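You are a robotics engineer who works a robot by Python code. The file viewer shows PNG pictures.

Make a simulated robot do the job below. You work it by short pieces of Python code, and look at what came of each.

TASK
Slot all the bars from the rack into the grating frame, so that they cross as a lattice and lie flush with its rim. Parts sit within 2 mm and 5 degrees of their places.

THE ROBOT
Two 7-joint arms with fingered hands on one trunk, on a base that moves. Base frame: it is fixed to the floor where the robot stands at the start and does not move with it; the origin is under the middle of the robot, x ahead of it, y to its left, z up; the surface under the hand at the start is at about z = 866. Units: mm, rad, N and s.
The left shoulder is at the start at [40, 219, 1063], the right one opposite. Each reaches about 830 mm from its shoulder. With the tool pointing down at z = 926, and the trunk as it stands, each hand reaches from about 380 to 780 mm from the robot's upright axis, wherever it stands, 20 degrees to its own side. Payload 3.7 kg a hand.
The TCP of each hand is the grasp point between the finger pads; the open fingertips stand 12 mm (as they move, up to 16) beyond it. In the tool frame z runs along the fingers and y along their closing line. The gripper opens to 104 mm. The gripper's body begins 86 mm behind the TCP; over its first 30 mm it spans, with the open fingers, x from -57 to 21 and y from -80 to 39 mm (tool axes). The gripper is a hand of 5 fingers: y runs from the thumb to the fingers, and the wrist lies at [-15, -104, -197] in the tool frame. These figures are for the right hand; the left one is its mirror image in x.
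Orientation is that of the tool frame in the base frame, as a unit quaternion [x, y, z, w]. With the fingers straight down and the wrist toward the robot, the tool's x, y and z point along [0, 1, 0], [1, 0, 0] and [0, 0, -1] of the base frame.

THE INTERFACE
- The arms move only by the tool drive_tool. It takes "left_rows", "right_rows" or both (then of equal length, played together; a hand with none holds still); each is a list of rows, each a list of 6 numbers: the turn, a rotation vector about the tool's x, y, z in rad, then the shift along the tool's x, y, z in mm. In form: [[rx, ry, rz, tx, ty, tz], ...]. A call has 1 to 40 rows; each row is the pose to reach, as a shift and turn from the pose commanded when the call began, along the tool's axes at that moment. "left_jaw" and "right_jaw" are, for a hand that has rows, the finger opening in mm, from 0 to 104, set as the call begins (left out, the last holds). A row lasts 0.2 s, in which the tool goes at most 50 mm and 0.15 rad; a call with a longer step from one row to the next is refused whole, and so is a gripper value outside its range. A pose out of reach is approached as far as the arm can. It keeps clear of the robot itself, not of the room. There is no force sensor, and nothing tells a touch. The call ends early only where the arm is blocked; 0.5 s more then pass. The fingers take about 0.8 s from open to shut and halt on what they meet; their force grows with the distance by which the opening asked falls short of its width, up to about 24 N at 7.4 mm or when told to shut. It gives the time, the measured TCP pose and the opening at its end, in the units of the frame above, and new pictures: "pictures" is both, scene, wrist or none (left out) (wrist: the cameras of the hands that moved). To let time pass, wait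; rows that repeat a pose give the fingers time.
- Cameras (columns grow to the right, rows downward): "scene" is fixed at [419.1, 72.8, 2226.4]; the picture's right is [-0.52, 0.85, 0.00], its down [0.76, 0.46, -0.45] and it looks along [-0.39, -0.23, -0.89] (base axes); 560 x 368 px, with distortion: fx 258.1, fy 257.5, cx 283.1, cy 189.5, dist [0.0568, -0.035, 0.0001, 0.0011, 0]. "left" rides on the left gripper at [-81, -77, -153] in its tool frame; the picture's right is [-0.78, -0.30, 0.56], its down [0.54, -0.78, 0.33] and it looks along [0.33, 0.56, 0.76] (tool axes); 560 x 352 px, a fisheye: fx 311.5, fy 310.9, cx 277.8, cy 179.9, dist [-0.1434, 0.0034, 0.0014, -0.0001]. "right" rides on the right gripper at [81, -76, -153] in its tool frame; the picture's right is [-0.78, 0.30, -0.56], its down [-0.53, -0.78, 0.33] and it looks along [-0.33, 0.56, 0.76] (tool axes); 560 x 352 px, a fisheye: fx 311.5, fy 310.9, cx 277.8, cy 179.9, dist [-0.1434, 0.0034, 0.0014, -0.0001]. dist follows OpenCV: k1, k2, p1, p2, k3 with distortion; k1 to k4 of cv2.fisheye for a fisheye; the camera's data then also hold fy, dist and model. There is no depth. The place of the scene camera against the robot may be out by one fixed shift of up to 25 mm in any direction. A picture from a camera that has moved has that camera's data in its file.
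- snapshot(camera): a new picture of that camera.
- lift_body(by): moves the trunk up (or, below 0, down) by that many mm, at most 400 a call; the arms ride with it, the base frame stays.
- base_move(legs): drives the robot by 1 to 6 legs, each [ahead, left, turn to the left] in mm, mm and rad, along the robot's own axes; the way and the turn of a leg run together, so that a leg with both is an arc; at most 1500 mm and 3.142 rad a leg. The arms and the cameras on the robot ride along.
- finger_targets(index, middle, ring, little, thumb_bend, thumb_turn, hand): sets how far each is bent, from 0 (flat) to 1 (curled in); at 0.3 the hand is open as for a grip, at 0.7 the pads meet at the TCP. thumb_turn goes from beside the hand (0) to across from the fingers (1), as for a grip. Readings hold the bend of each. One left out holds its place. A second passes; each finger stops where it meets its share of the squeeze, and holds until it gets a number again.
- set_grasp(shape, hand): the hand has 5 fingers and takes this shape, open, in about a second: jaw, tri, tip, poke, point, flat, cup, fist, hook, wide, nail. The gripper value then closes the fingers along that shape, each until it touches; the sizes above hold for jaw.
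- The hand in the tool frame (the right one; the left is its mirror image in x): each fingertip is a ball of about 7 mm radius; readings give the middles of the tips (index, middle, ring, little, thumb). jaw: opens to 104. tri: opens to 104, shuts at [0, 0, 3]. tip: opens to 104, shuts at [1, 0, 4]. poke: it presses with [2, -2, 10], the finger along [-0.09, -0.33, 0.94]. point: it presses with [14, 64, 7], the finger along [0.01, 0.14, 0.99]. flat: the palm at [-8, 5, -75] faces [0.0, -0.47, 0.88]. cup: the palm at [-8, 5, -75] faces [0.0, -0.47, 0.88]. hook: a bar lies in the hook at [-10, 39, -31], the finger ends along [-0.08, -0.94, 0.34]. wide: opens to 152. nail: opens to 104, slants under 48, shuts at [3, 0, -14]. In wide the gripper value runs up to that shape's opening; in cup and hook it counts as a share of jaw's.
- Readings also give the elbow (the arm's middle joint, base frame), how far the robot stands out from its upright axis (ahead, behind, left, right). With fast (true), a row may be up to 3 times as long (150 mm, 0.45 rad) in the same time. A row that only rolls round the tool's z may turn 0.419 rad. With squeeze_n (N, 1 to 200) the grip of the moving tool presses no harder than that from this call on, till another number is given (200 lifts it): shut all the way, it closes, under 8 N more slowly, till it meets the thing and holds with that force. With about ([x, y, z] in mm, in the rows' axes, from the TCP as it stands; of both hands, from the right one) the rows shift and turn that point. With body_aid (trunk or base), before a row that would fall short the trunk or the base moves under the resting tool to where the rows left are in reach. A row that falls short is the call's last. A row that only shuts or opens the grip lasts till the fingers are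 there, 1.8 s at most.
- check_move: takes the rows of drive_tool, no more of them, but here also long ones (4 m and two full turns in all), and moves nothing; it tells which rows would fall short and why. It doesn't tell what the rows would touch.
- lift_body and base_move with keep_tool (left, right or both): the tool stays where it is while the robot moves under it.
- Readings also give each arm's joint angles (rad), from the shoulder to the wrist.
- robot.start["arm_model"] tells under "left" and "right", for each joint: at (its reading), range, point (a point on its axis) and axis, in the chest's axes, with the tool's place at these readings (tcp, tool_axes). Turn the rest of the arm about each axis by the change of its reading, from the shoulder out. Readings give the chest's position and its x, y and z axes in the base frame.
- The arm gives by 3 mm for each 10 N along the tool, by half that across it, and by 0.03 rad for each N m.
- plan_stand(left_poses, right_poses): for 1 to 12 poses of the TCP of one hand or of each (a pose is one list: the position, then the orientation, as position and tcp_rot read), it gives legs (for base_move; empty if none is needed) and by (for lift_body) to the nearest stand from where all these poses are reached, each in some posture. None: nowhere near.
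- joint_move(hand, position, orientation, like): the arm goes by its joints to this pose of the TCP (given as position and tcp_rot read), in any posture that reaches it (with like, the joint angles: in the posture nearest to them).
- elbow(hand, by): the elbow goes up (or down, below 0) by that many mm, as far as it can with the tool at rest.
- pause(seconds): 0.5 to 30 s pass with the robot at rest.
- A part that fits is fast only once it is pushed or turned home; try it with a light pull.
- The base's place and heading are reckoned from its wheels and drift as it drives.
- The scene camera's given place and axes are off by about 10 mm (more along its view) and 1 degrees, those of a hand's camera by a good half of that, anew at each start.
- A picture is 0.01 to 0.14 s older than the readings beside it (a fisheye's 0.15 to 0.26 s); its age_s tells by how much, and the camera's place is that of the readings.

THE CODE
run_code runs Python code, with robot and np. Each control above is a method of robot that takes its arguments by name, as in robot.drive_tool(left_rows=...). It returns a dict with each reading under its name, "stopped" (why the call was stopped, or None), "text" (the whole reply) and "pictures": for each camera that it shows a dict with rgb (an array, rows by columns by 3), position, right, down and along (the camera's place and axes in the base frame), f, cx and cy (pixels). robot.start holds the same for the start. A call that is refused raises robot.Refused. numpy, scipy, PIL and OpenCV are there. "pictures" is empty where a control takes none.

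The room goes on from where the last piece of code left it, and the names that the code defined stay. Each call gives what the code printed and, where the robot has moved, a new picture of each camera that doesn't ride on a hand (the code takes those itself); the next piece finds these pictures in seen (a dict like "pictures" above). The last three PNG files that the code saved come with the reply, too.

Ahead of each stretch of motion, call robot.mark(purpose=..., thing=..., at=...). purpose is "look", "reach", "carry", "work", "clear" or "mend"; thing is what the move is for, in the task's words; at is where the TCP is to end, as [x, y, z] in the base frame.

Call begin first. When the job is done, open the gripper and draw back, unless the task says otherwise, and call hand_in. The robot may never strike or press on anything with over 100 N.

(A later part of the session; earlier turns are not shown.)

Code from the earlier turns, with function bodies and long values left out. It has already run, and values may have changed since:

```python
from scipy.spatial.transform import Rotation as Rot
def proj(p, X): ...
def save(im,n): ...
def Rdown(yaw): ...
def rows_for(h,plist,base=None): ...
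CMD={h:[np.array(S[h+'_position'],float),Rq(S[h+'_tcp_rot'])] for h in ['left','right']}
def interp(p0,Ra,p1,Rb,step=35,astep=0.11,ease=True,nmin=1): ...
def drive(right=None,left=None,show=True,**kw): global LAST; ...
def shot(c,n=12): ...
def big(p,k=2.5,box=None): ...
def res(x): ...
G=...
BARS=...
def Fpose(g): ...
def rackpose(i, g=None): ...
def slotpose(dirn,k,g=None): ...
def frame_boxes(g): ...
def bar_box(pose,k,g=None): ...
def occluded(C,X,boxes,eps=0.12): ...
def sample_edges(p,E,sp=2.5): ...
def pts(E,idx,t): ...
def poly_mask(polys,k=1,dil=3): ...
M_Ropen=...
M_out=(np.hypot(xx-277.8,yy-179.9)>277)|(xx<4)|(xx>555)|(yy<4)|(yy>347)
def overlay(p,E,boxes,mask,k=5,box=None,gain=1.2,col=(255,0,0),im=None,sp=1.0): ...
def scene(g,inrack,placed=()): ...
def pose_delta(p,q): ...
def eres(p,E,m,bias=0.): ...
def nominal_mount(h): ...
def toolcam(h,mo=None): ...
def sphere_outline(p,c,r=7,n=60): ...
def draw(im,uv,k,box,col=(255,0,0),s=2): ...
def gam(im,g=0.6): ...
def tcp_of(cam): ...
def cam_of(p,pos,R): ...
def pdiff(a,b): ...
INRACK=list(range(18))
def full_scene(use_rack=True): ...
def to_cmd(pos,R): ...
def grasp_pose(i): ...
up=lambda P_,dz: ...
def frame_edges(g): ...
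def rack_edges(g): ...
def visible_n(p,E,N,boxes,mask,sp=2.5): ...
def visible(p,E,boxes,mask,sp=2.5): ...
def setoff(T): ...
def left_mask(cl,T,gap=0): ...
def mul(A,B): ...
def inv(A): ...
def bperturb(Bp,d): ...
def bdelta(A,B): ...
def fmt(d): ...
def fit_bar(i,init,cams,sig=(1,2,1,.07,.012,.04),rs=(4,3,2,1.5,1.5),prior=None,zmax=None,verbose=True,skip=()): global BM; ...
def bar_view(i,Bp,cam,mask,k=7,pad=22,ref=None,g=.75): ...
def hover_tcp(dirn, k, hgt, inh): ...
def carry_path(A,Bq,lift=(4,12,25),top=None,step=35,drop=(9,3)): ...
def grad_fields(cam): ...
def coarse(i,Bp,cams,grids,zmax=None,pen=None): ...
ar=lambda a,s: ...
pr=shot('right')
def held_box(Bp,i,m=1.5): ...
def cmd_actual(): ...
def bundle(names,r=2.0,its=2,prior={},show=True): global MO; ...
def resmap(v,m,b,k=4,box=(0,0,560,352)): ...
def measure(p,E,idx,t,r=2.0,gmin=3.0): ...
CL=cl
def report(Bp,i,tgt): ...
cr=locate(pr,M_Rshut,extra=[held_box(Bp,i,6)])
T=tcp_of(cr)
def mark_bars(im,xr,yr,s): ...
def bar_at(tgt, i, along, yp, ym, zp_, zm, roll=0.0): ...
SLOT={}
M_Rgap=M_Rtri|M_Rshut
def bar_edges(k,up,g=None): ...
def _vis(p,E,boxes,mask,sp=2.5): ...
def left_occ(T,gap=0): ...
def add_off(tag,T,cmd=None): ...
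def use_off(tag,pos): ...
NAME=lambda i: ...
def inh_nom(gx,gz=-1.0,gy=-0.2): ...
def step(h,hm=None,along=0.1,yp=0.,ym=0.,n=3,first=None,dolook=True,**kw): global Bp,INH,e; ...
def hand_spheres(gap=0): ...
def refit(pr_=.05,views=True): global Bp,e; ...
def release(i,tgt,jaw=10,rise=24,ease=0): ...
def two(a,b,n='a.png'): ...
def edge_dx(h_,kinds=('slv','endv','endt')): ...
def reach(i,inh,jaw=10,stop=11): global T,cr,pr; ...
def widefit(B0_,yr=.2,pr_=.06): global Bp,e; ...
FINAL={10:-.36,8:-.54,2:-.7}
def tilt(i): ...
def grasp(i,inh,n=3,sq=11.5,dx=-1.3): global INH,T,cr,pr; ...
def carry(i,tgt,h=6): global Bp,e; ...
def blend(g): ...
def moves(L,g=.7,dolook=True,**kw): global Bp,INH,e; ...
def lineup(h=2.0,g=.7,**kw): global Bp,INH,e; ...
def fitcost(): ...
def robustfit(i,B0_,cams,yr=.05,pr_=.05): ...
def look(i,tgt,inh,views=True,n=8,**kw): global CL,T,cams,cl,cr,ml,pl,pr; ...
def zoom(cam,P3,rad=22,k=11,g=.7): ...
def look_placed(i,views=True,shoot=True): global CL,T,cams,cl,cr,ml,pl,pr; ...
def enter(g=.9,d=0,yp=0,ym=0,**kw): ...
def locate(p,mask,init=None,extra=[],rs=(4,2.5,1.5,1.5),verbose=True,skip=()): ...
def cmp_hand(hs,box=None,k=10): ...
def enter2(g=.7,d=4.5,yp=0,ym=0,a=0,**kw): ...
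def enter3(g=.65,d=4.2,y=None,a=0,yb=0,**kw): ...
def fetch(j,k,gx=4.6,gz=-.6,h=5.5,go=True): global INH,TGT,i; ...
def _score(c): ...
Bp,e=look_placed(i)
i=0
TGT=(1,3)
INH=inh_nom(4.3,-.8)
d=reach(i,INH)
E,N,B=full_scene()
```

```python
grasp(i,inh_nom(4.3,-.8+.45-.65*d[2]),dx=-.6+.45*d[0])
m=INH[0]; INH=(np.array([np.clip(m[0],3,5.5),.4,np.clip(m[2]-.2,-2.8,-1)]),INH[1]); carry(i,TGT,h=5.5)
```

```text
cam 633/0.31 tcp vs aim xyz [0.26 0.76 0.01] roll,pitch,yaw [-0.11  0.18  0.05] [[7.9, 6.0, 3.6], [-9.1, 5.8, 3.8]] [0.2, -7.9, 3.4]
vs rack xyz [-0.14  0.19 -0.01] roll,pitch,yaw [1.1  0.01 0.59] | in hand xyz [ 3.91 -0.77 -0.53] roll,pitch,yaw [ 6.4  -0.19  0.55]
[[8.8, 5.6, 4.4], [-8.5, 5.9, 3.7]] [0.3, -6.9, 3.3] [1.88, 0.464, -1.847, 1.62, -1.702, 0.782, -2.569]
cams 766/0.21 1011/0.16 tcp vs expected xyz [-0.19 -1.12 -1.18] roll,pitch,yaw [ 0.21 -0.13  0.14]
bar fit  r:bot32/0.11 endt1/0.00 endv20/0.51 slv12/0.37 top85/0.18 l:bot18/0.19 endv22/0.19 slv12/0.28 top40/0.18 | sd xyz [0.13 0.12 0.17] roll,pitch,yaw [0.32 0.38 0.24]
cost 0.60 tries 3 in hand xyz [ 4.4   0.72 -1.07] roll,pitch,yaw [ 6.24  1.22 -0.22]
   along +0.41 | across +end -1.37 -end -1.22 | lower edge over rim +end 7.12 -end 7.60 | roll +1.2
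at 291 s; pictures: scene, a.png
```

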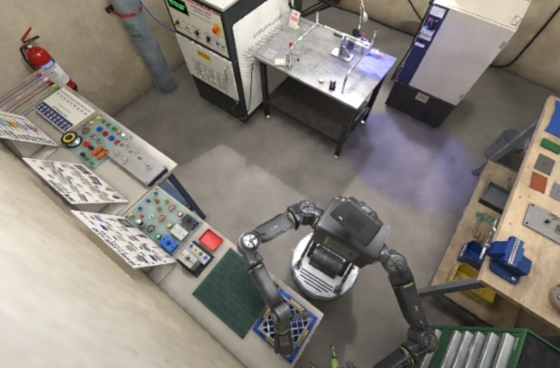

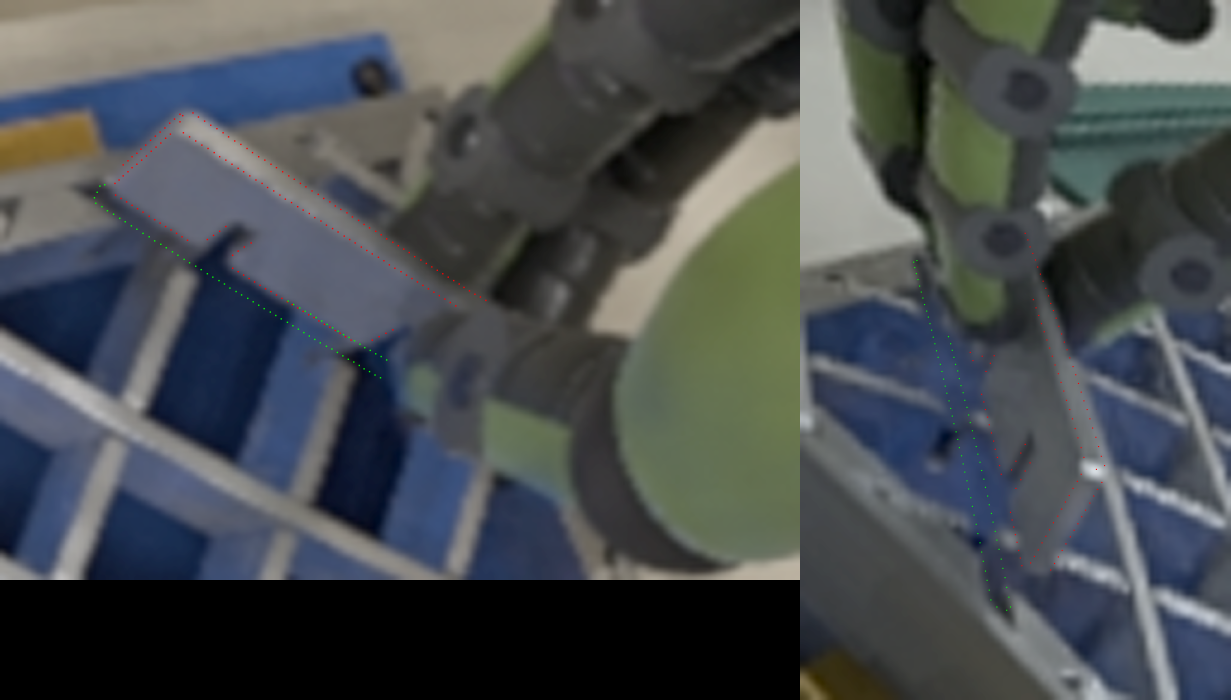

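```python
moves([(.1,-.5,-.5,5.2,6),(-.1,0,0,3.2,4.3),(-.1,0,0,2.1,3.3)],g=.9,wide=True)
```

```text
cams 770/0.22 994/0.15 tcp vs expected xyz [ 0.25 -0.33  1.1 ] roll,pitch,yaw [-0.15  0.32 -0.06]
bar fit  r:bot32/0.14 endt1/0.00 endv19/0.24 slv10/0.47 top81/0.13 l:bot15/0.41 endv23/0.25 slv11/0.13 top42/0.15 | sd xyz [0.14 0.13 0.18] roll,pitch,yaw [0.34 0.4  0.26]
cost 0.57 tries 3 in hand xyz [ 4.45  0.68 -0.98] roll,pitch,yaw [ 6.02  1.32 -0.07]
   along +0.29 | across +end -0.10 -end -0.15 | lower edge over rim +end 1.19 -end 1.79 | roll -0.4
at 292 s; pictures: scene, a.png
```

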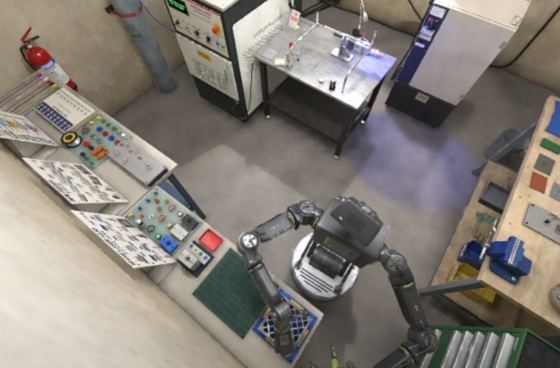

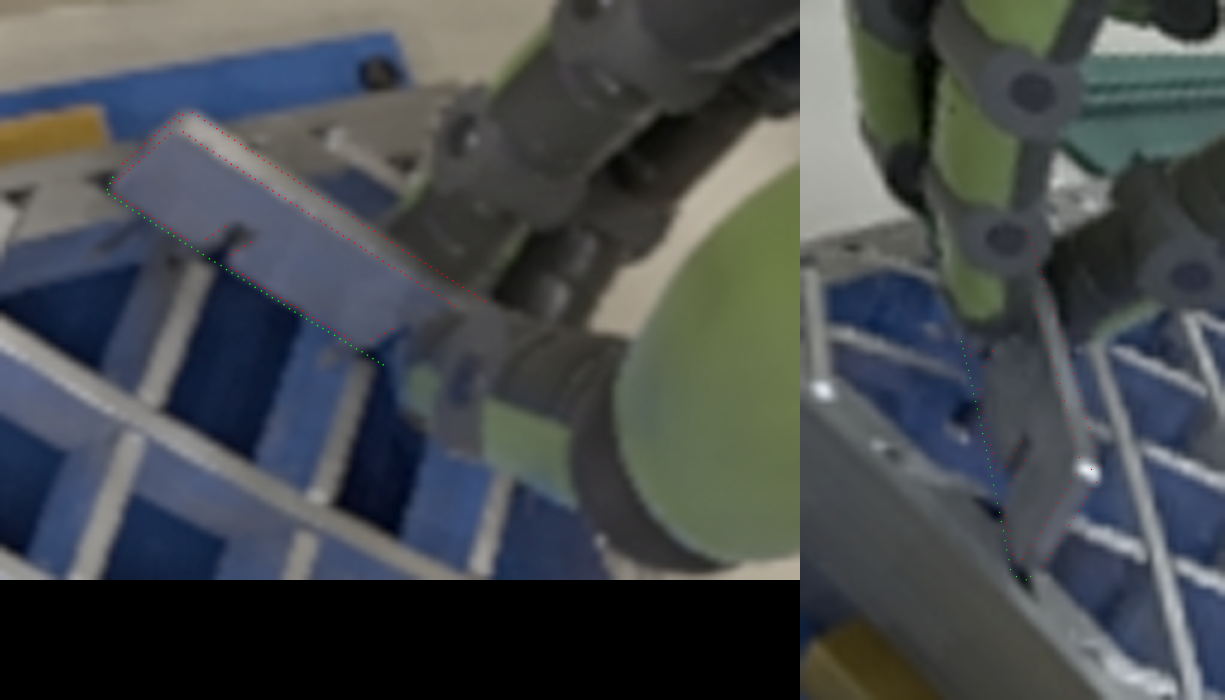

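```python
y=-.1
moves([(-.1,y,y,-.3,.7),(0,y,y,-2,-1),(.1,y,y,-3.5,-3),(0,y,y,-4.6,-4.5)],g=.7,wide=True)
```

```text
loc [(510, 0.33), (770, 0.23), (774, 0.23), (770, 0.23)]
cams 774/0.23 990/0.14 tcp vs expected xyz [ 0.29  0.81 -0.86] roll,pitch,yaw [-0.18 -0.34 -0.04]
bar fit  r:bot26/0.12 endt1/0.53 endv20/0.30 slv12/0.53 top81/0.18 l:bot7/0.32 endv18/0.43 slv8/0.20 top39/0.20 | sd xyz [0.16 0.14 0.19] roll,pitch,yaw [0.38 0.43 0.28]
cost 0.57 tries 3 in hand xyz [ 4.53  0.59 -1.13] roll,pitch,yaw [6.01 1.05 0.12]
   along +0.19 | across +end +0.73 -end +0.43 | lower edge over rim +end -3.99 -end -3.01 | roll -0.2
at 293 s; pictures: scene, a.png
```

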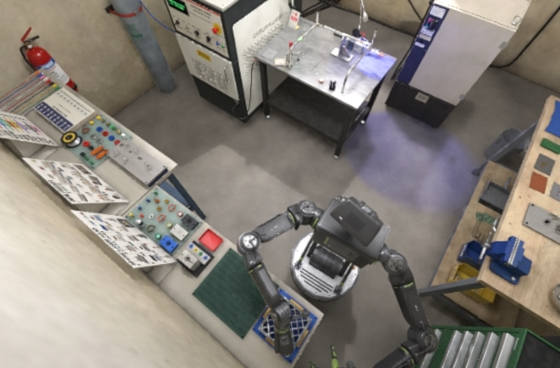

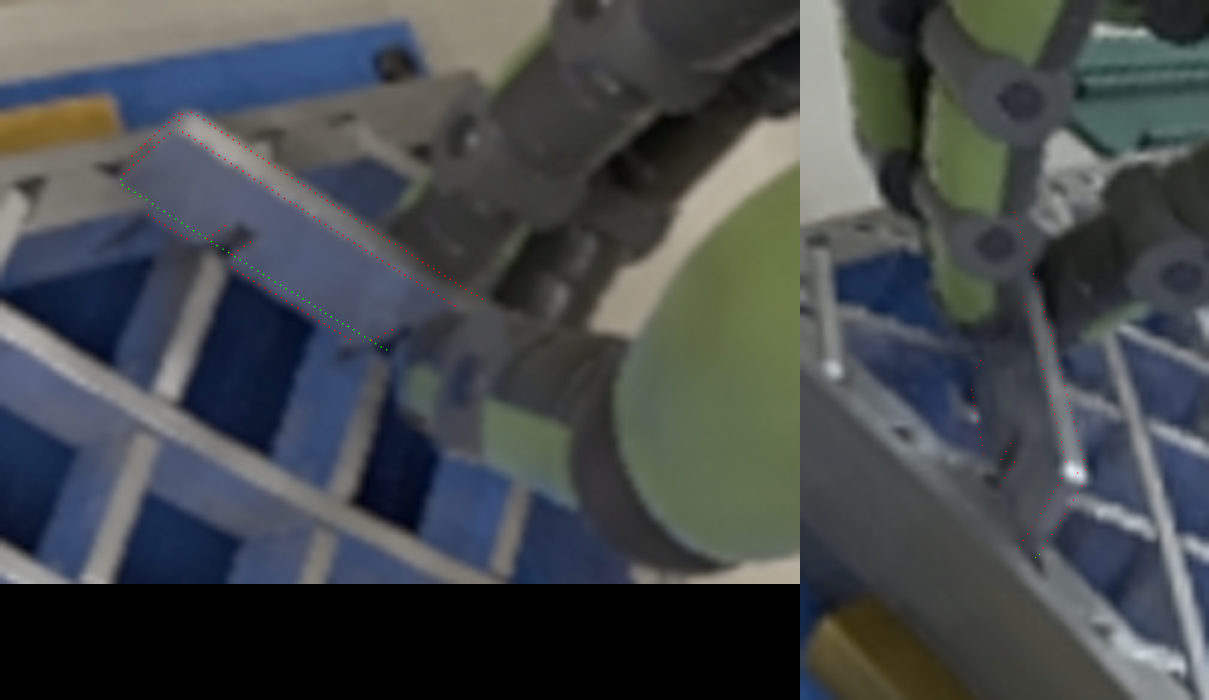

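```python
moves([(0,.1,0,-5,-4.6),(0,0,0,-6,-6)],g=.6,dolook=False)
release(i,TGT,rise=20,ease=.3); Bp,e=look_placed(i); FINAL[i]=e[0]
```

```text
[[9.0, 12.2, 3.3], [-9.3, 11.8, 3.8]] [0.8, -12.3, 3.8]
  loc [(449, 0.24), (802, 0.21), (802, 0.2), (802, 0.21)]
cams 802/0.20 1032/0.14 tcp vs expected xyz [ 0.88 -0.21  0.24] roll,pitch,yaw [ 0.16 -0.15 -0.28]
cost 0.29 w 144   along -0.04 | across +end +0.20 -end +0.01 | lower edge over rim +end -20.28 -end -20.11 | roll -0.6
cost 0.31 w 146   along +0.48 | across +end +0.17 -end +0.05 | lower edge over rim +end -20.25 -end -20.16 | roll -0.6
bar fit  r:bot26/0.12 slv2/0.31 top70/0.11 l:slv4/0.16 top62/0.22 | sd xyz [0.98 0.07 0.11] roll,pitch,yaw [0.4  0.31 0.18]
   along -0.01 | across +end +0.19 -end +0.04 | lower edge over rim +end -20.25 -end -20.17 | roll -0.7
at 296 s; pictures: scene, b.png
```

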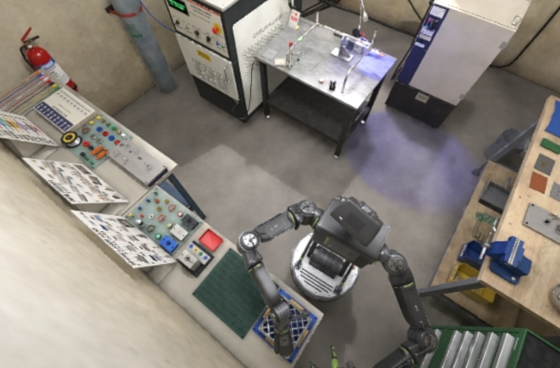

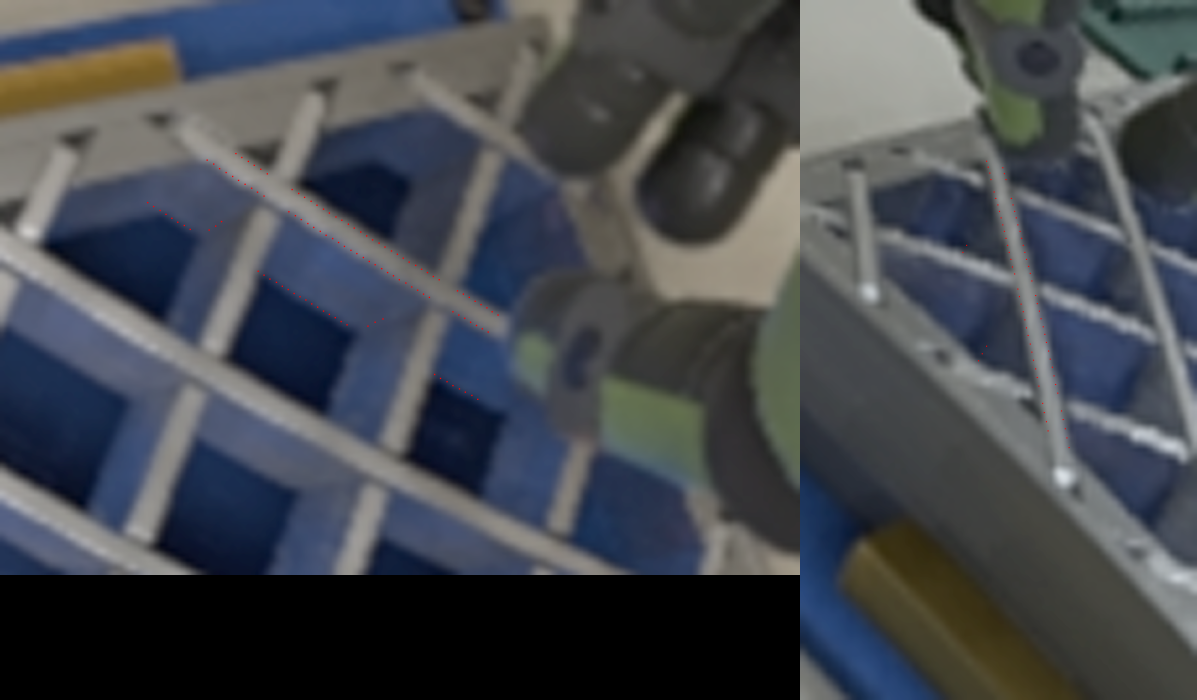

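```python
Rf=Rdown(5)@Rot.from_rotvec([np.radians(-5.2),0,0]).as_matrix(); pf=np.array([375.,5,1015])
c_=cam_of(pr,pf,Rf); O_,R_=Fpose(G); cs=np.array([[a,b,0] for a in(-89,89) for b in (-89,89)])@R_.T+O_
uv=proj(c_,cs); print(uv, [(M_out|M_Ropen)[int(np.clip(v,0,351)),int(np.clip(u,0,559))] for u,v in uv])
A=tuple(CMD['right']); a=up(A,22); seg=interp(*a,pf,Rf,step=35,astep=.1); n=len(seg)
path=[up(A,10)]+[(np.array([p[0],p[1],a[0][2]+(pf[2]-a[0][2])*(1-(1-(j+1)/n)**2)]),R) for j,(p,R) in enumerate(seg)]
print(len(path),robot.check_move(right_rows=rows_for('right',path))['text'][:200],[p[0].round() for p in path])
```

```text
[[178.02 272.38]
 [ 50.54 144.15]
 [258.82 151.71]
 [155.71  59.8 ]] [np.False_, np.False_, np.False_, np.False_]
8 every row is in reach
right fingertips at the last pose, as now bent (base frame): [[385.0, 15.0, 1012.0], [386.0, -3.0, 1012.0], [364.0, -21.0, 1069.0], [363.0, -32.0, 1076.0], [362.0, 4.0, 1011.0]] [array([512., 150., 939.]), array([499., 136., 968.]), array([479., 115., 982.]), array([456.,  91., 994.]), array([ 431.,   64., 1003.]), array([ 407.,   39., 1010.]), array([ 388.,   19., 1014.]), array([ 375.,    5., 1015.])]
at 296 s; pictures: scene
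```

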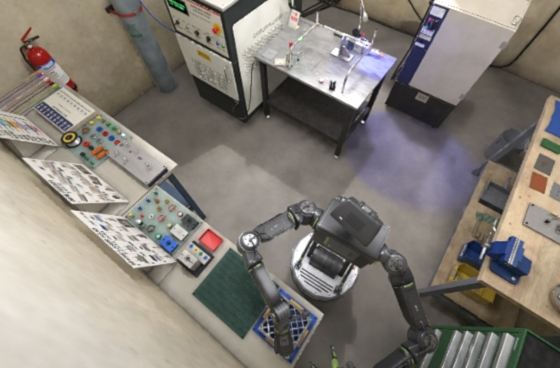

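```python
robot.mark(purpose='clear',thing='the finished grating frame',at=pf.tolist())
drive(right=path,right_jaw=90)
pr=shot('right',12); pl=shot('left',12)
cr=locate(pr,M_Ropen,verbose=False); T=tcp_of(cr); ml=left_mask(CL,T,90); cl=locate(pl,ml,init=CL,rs=(2.5,1.5,1.5),verbose=False)
print(cr['fit'],cl['fit'])
cams=[(cr,M_Ropen),(cl,left_occ(T,90))]
for j in sorted(SLOT,key=lambda j:SLOT[j]):
    Bq=fit_bar(j,slotpose(*SLOT[j]),cams,sig=(1,1,2,.03,.05,.02),rs=(2,1.5,1.5),verbose=False,zmax=1)
    print(j,SLOT[j],'cost %.2f n %d'%(fitcost(),sum(len(m['w']) for m in BM)),end=''); report(Bq,j,SLOT[j])
save(gam(big(cr,5,(30,40,290,295)),.8),'a.png'); save(gam(big(cl,5,(290,20,560,270)),.8),'b.png'); print(INRACK,len(SLOT))
```

```text
right t 297.6 pos [ 373.4    6.1 1015.8] err [-1.6  1.1  0.8] rot [ 0.01 -0.24  0.27] gap 92.3 stopped None
(1255, 0.19002916264352027) (1140, 0.13093118225746106)
8 (-1, -4) cost 0.36 n 29   along -0.13 | across +end +0.36 -end +0.42 | lower edge over rim +end -20.70 -end -20.66 | roll +0.3
10 (-1, -3) cost 0.23 n 127   along +0.31 | across +end -0.15 -end -0.33 | lower edge over rim +end -20.34 -end -19.92 | roll +0.7
2 (-1, -2) cost 0.21 n 212   along +0.81 | across +end -0.39 -end -0.26 | lower edge over rim +end -20.26 -end -20.17 | roll +0.9
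11 (-1, -1) cost 0.19 n 301   along +0.87 | across +end -0.17 -end -0.01 | lower edge over rim +end -20.28 -end -20.13 | roll +0.5
4 (-1, 0) cost 0.20 n 379   along +0.84 | across +end +0.04 -end +0.19 | lower edge over rim +end -20.21 -end -20.27 | roll -0.2
16 (-1, 1) cost 0.20 n 289   along +0.87 | across +end +0.45 -end +0.59 | lower edge over rim +end -20.29 -end -20.21 | roll -1.2
15 (-1, 2) cost 0.21 n 195   along +0.72 | across +end +0.11 -end +0.27 | lower edge over rim +end -20.23 -end -20.19 | roll -1.1
7 (-1, 3) cost 0.33 n 110   along -0.08 | across +end +0.45 -end +0.42 | lower edge over rim +end -20.28 -end -20.31 | roll -1.0
5 (-1, 4) cost 0.41 n 24   along -0.33 | across +end +0.11 -end +0.15 | lower edge over rim +end -20.81 -end -20.50 | roll -0.0
12 (1, -4) cost 0.53 n 34   along -0.03 | across +end +0.14 -end +0.07 | lower edge over rim +end -20.39 -end -20.34 | roll +0.0
17 (1, -3) cost 0.44 n 159   along -0.45 | across +end -0.44 -end -0.80 | lower edge over rim +end -20.02 -end -20.13 | roll +1.3
14 (1, -2) cost 0.35 n 282   along -0.46 | across +end -0.84 -end -0.83 | lower edge over rim +end -19.99 -end -20.14 | roll +1.8
6 (1, -1) cost 0.25 n 383   along -0.33 | across +end -0.71 -end -0.76 | lower edge over rim +end -19.97 -end -20.16 | roll +1.2
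13 (1, 0) cost 0.23 n 480   along -0.36 | across +end -0.20 -end -0.20 | lower edge over rim +end -20.06 -end -20.13 | roll -0.3
1 (1, 1) cost 0.22 n 359   along -0.13 | across +end +0.13 -end +0.17 | lower edge over rim +end -20.07 -end -20.18 | roll -1.1
3 (1, 2) cost 0.20 n 236   along -0.29 | across +end +0.38 -end +0.72 | lower edge over rim +end -20.11 -end -20.27 | roll -1.9
0 (1, 3) cost 0.33 n 121   along +0.01 | across +end +0.32 -end +0.18 | lower edge over rim +end -20.28 -end -20.32 | roll -1.4
9 (1, 4) cost 0.55 n 28   along +0.17 | across +end -0.05 -end -0.01 | lower edge over rim +end -20.30 -end -20.57 | roll -0.4
[] 18
at 298 s; pictures: scene, a.png, b.png
```

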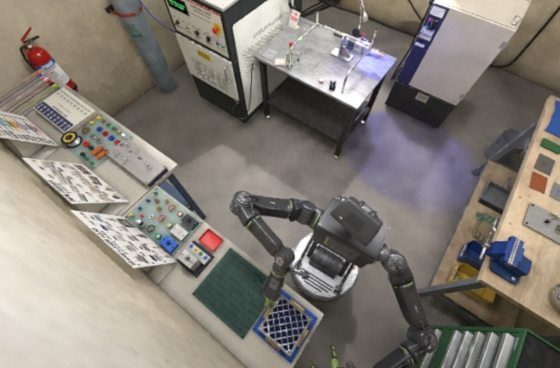

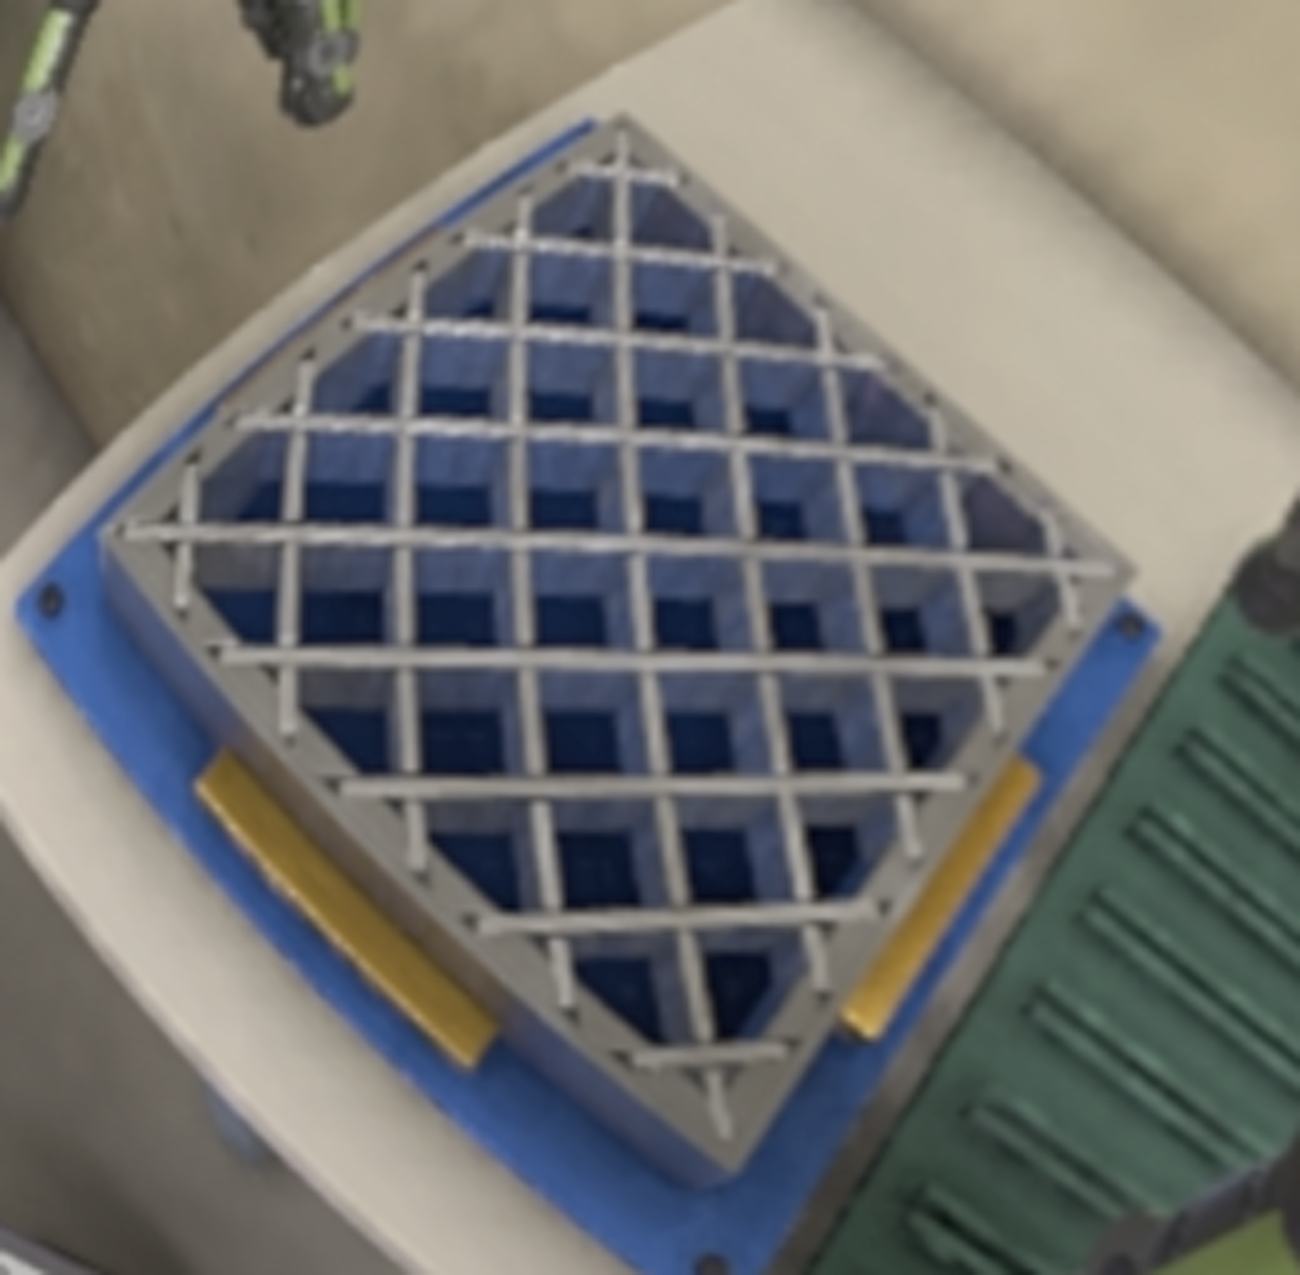

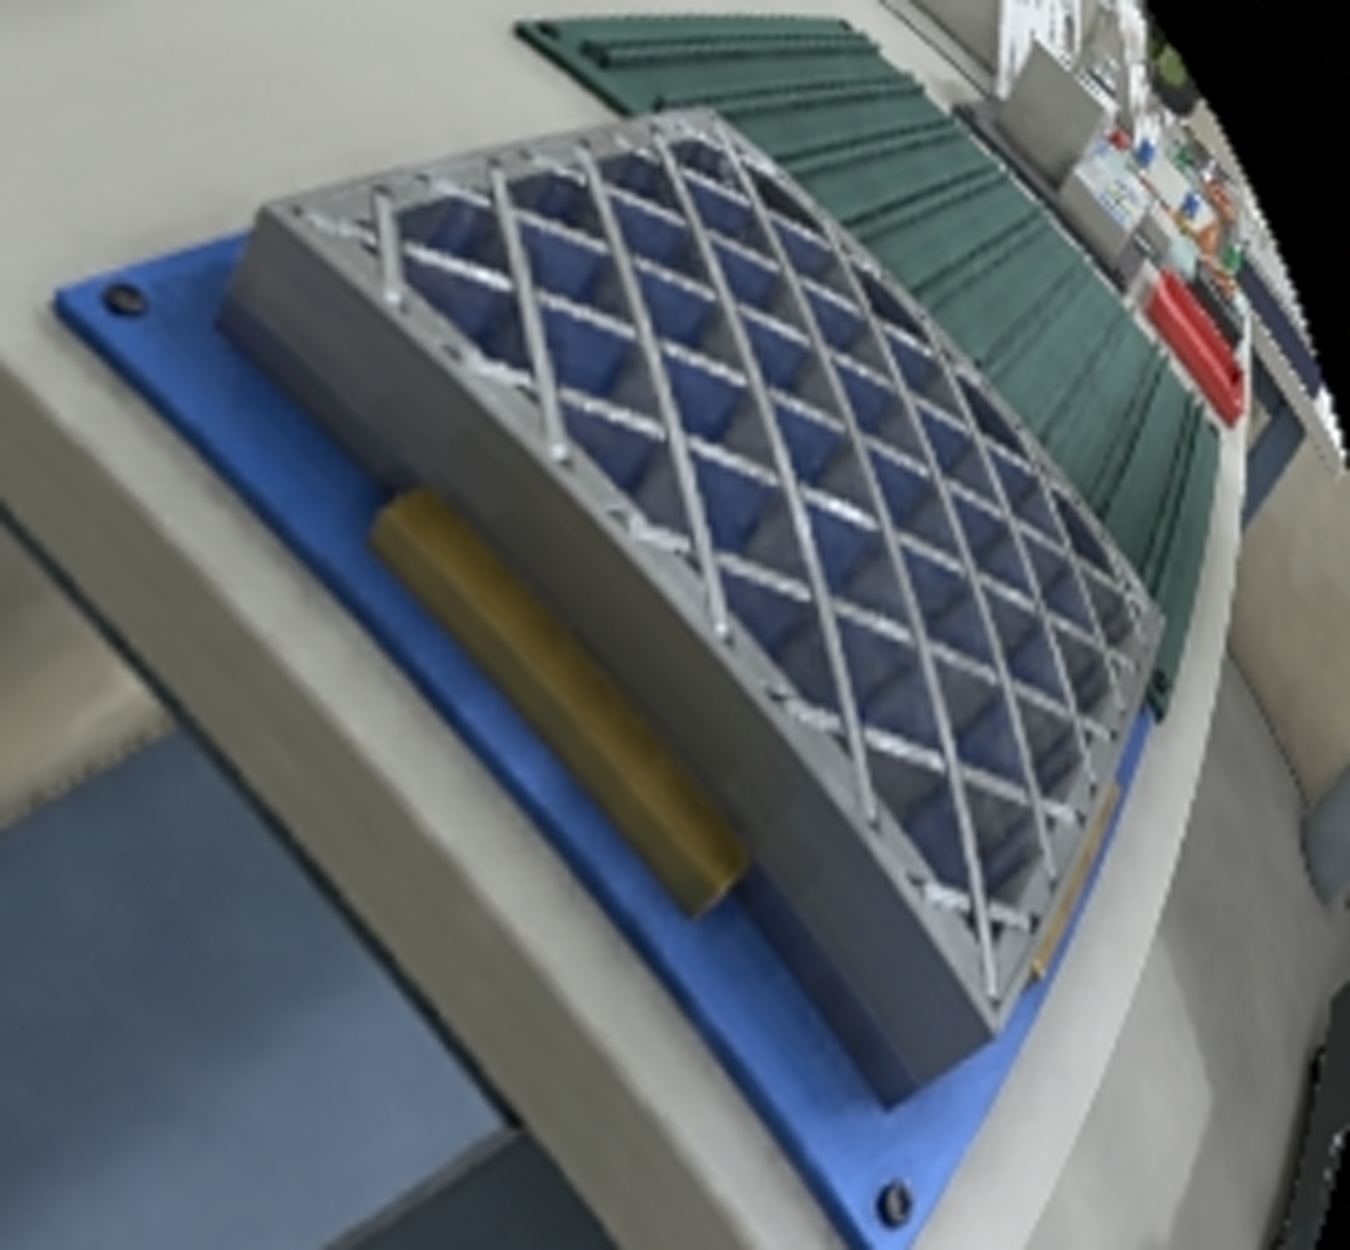

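Request:
hand_in()

```text
Handed in.
```

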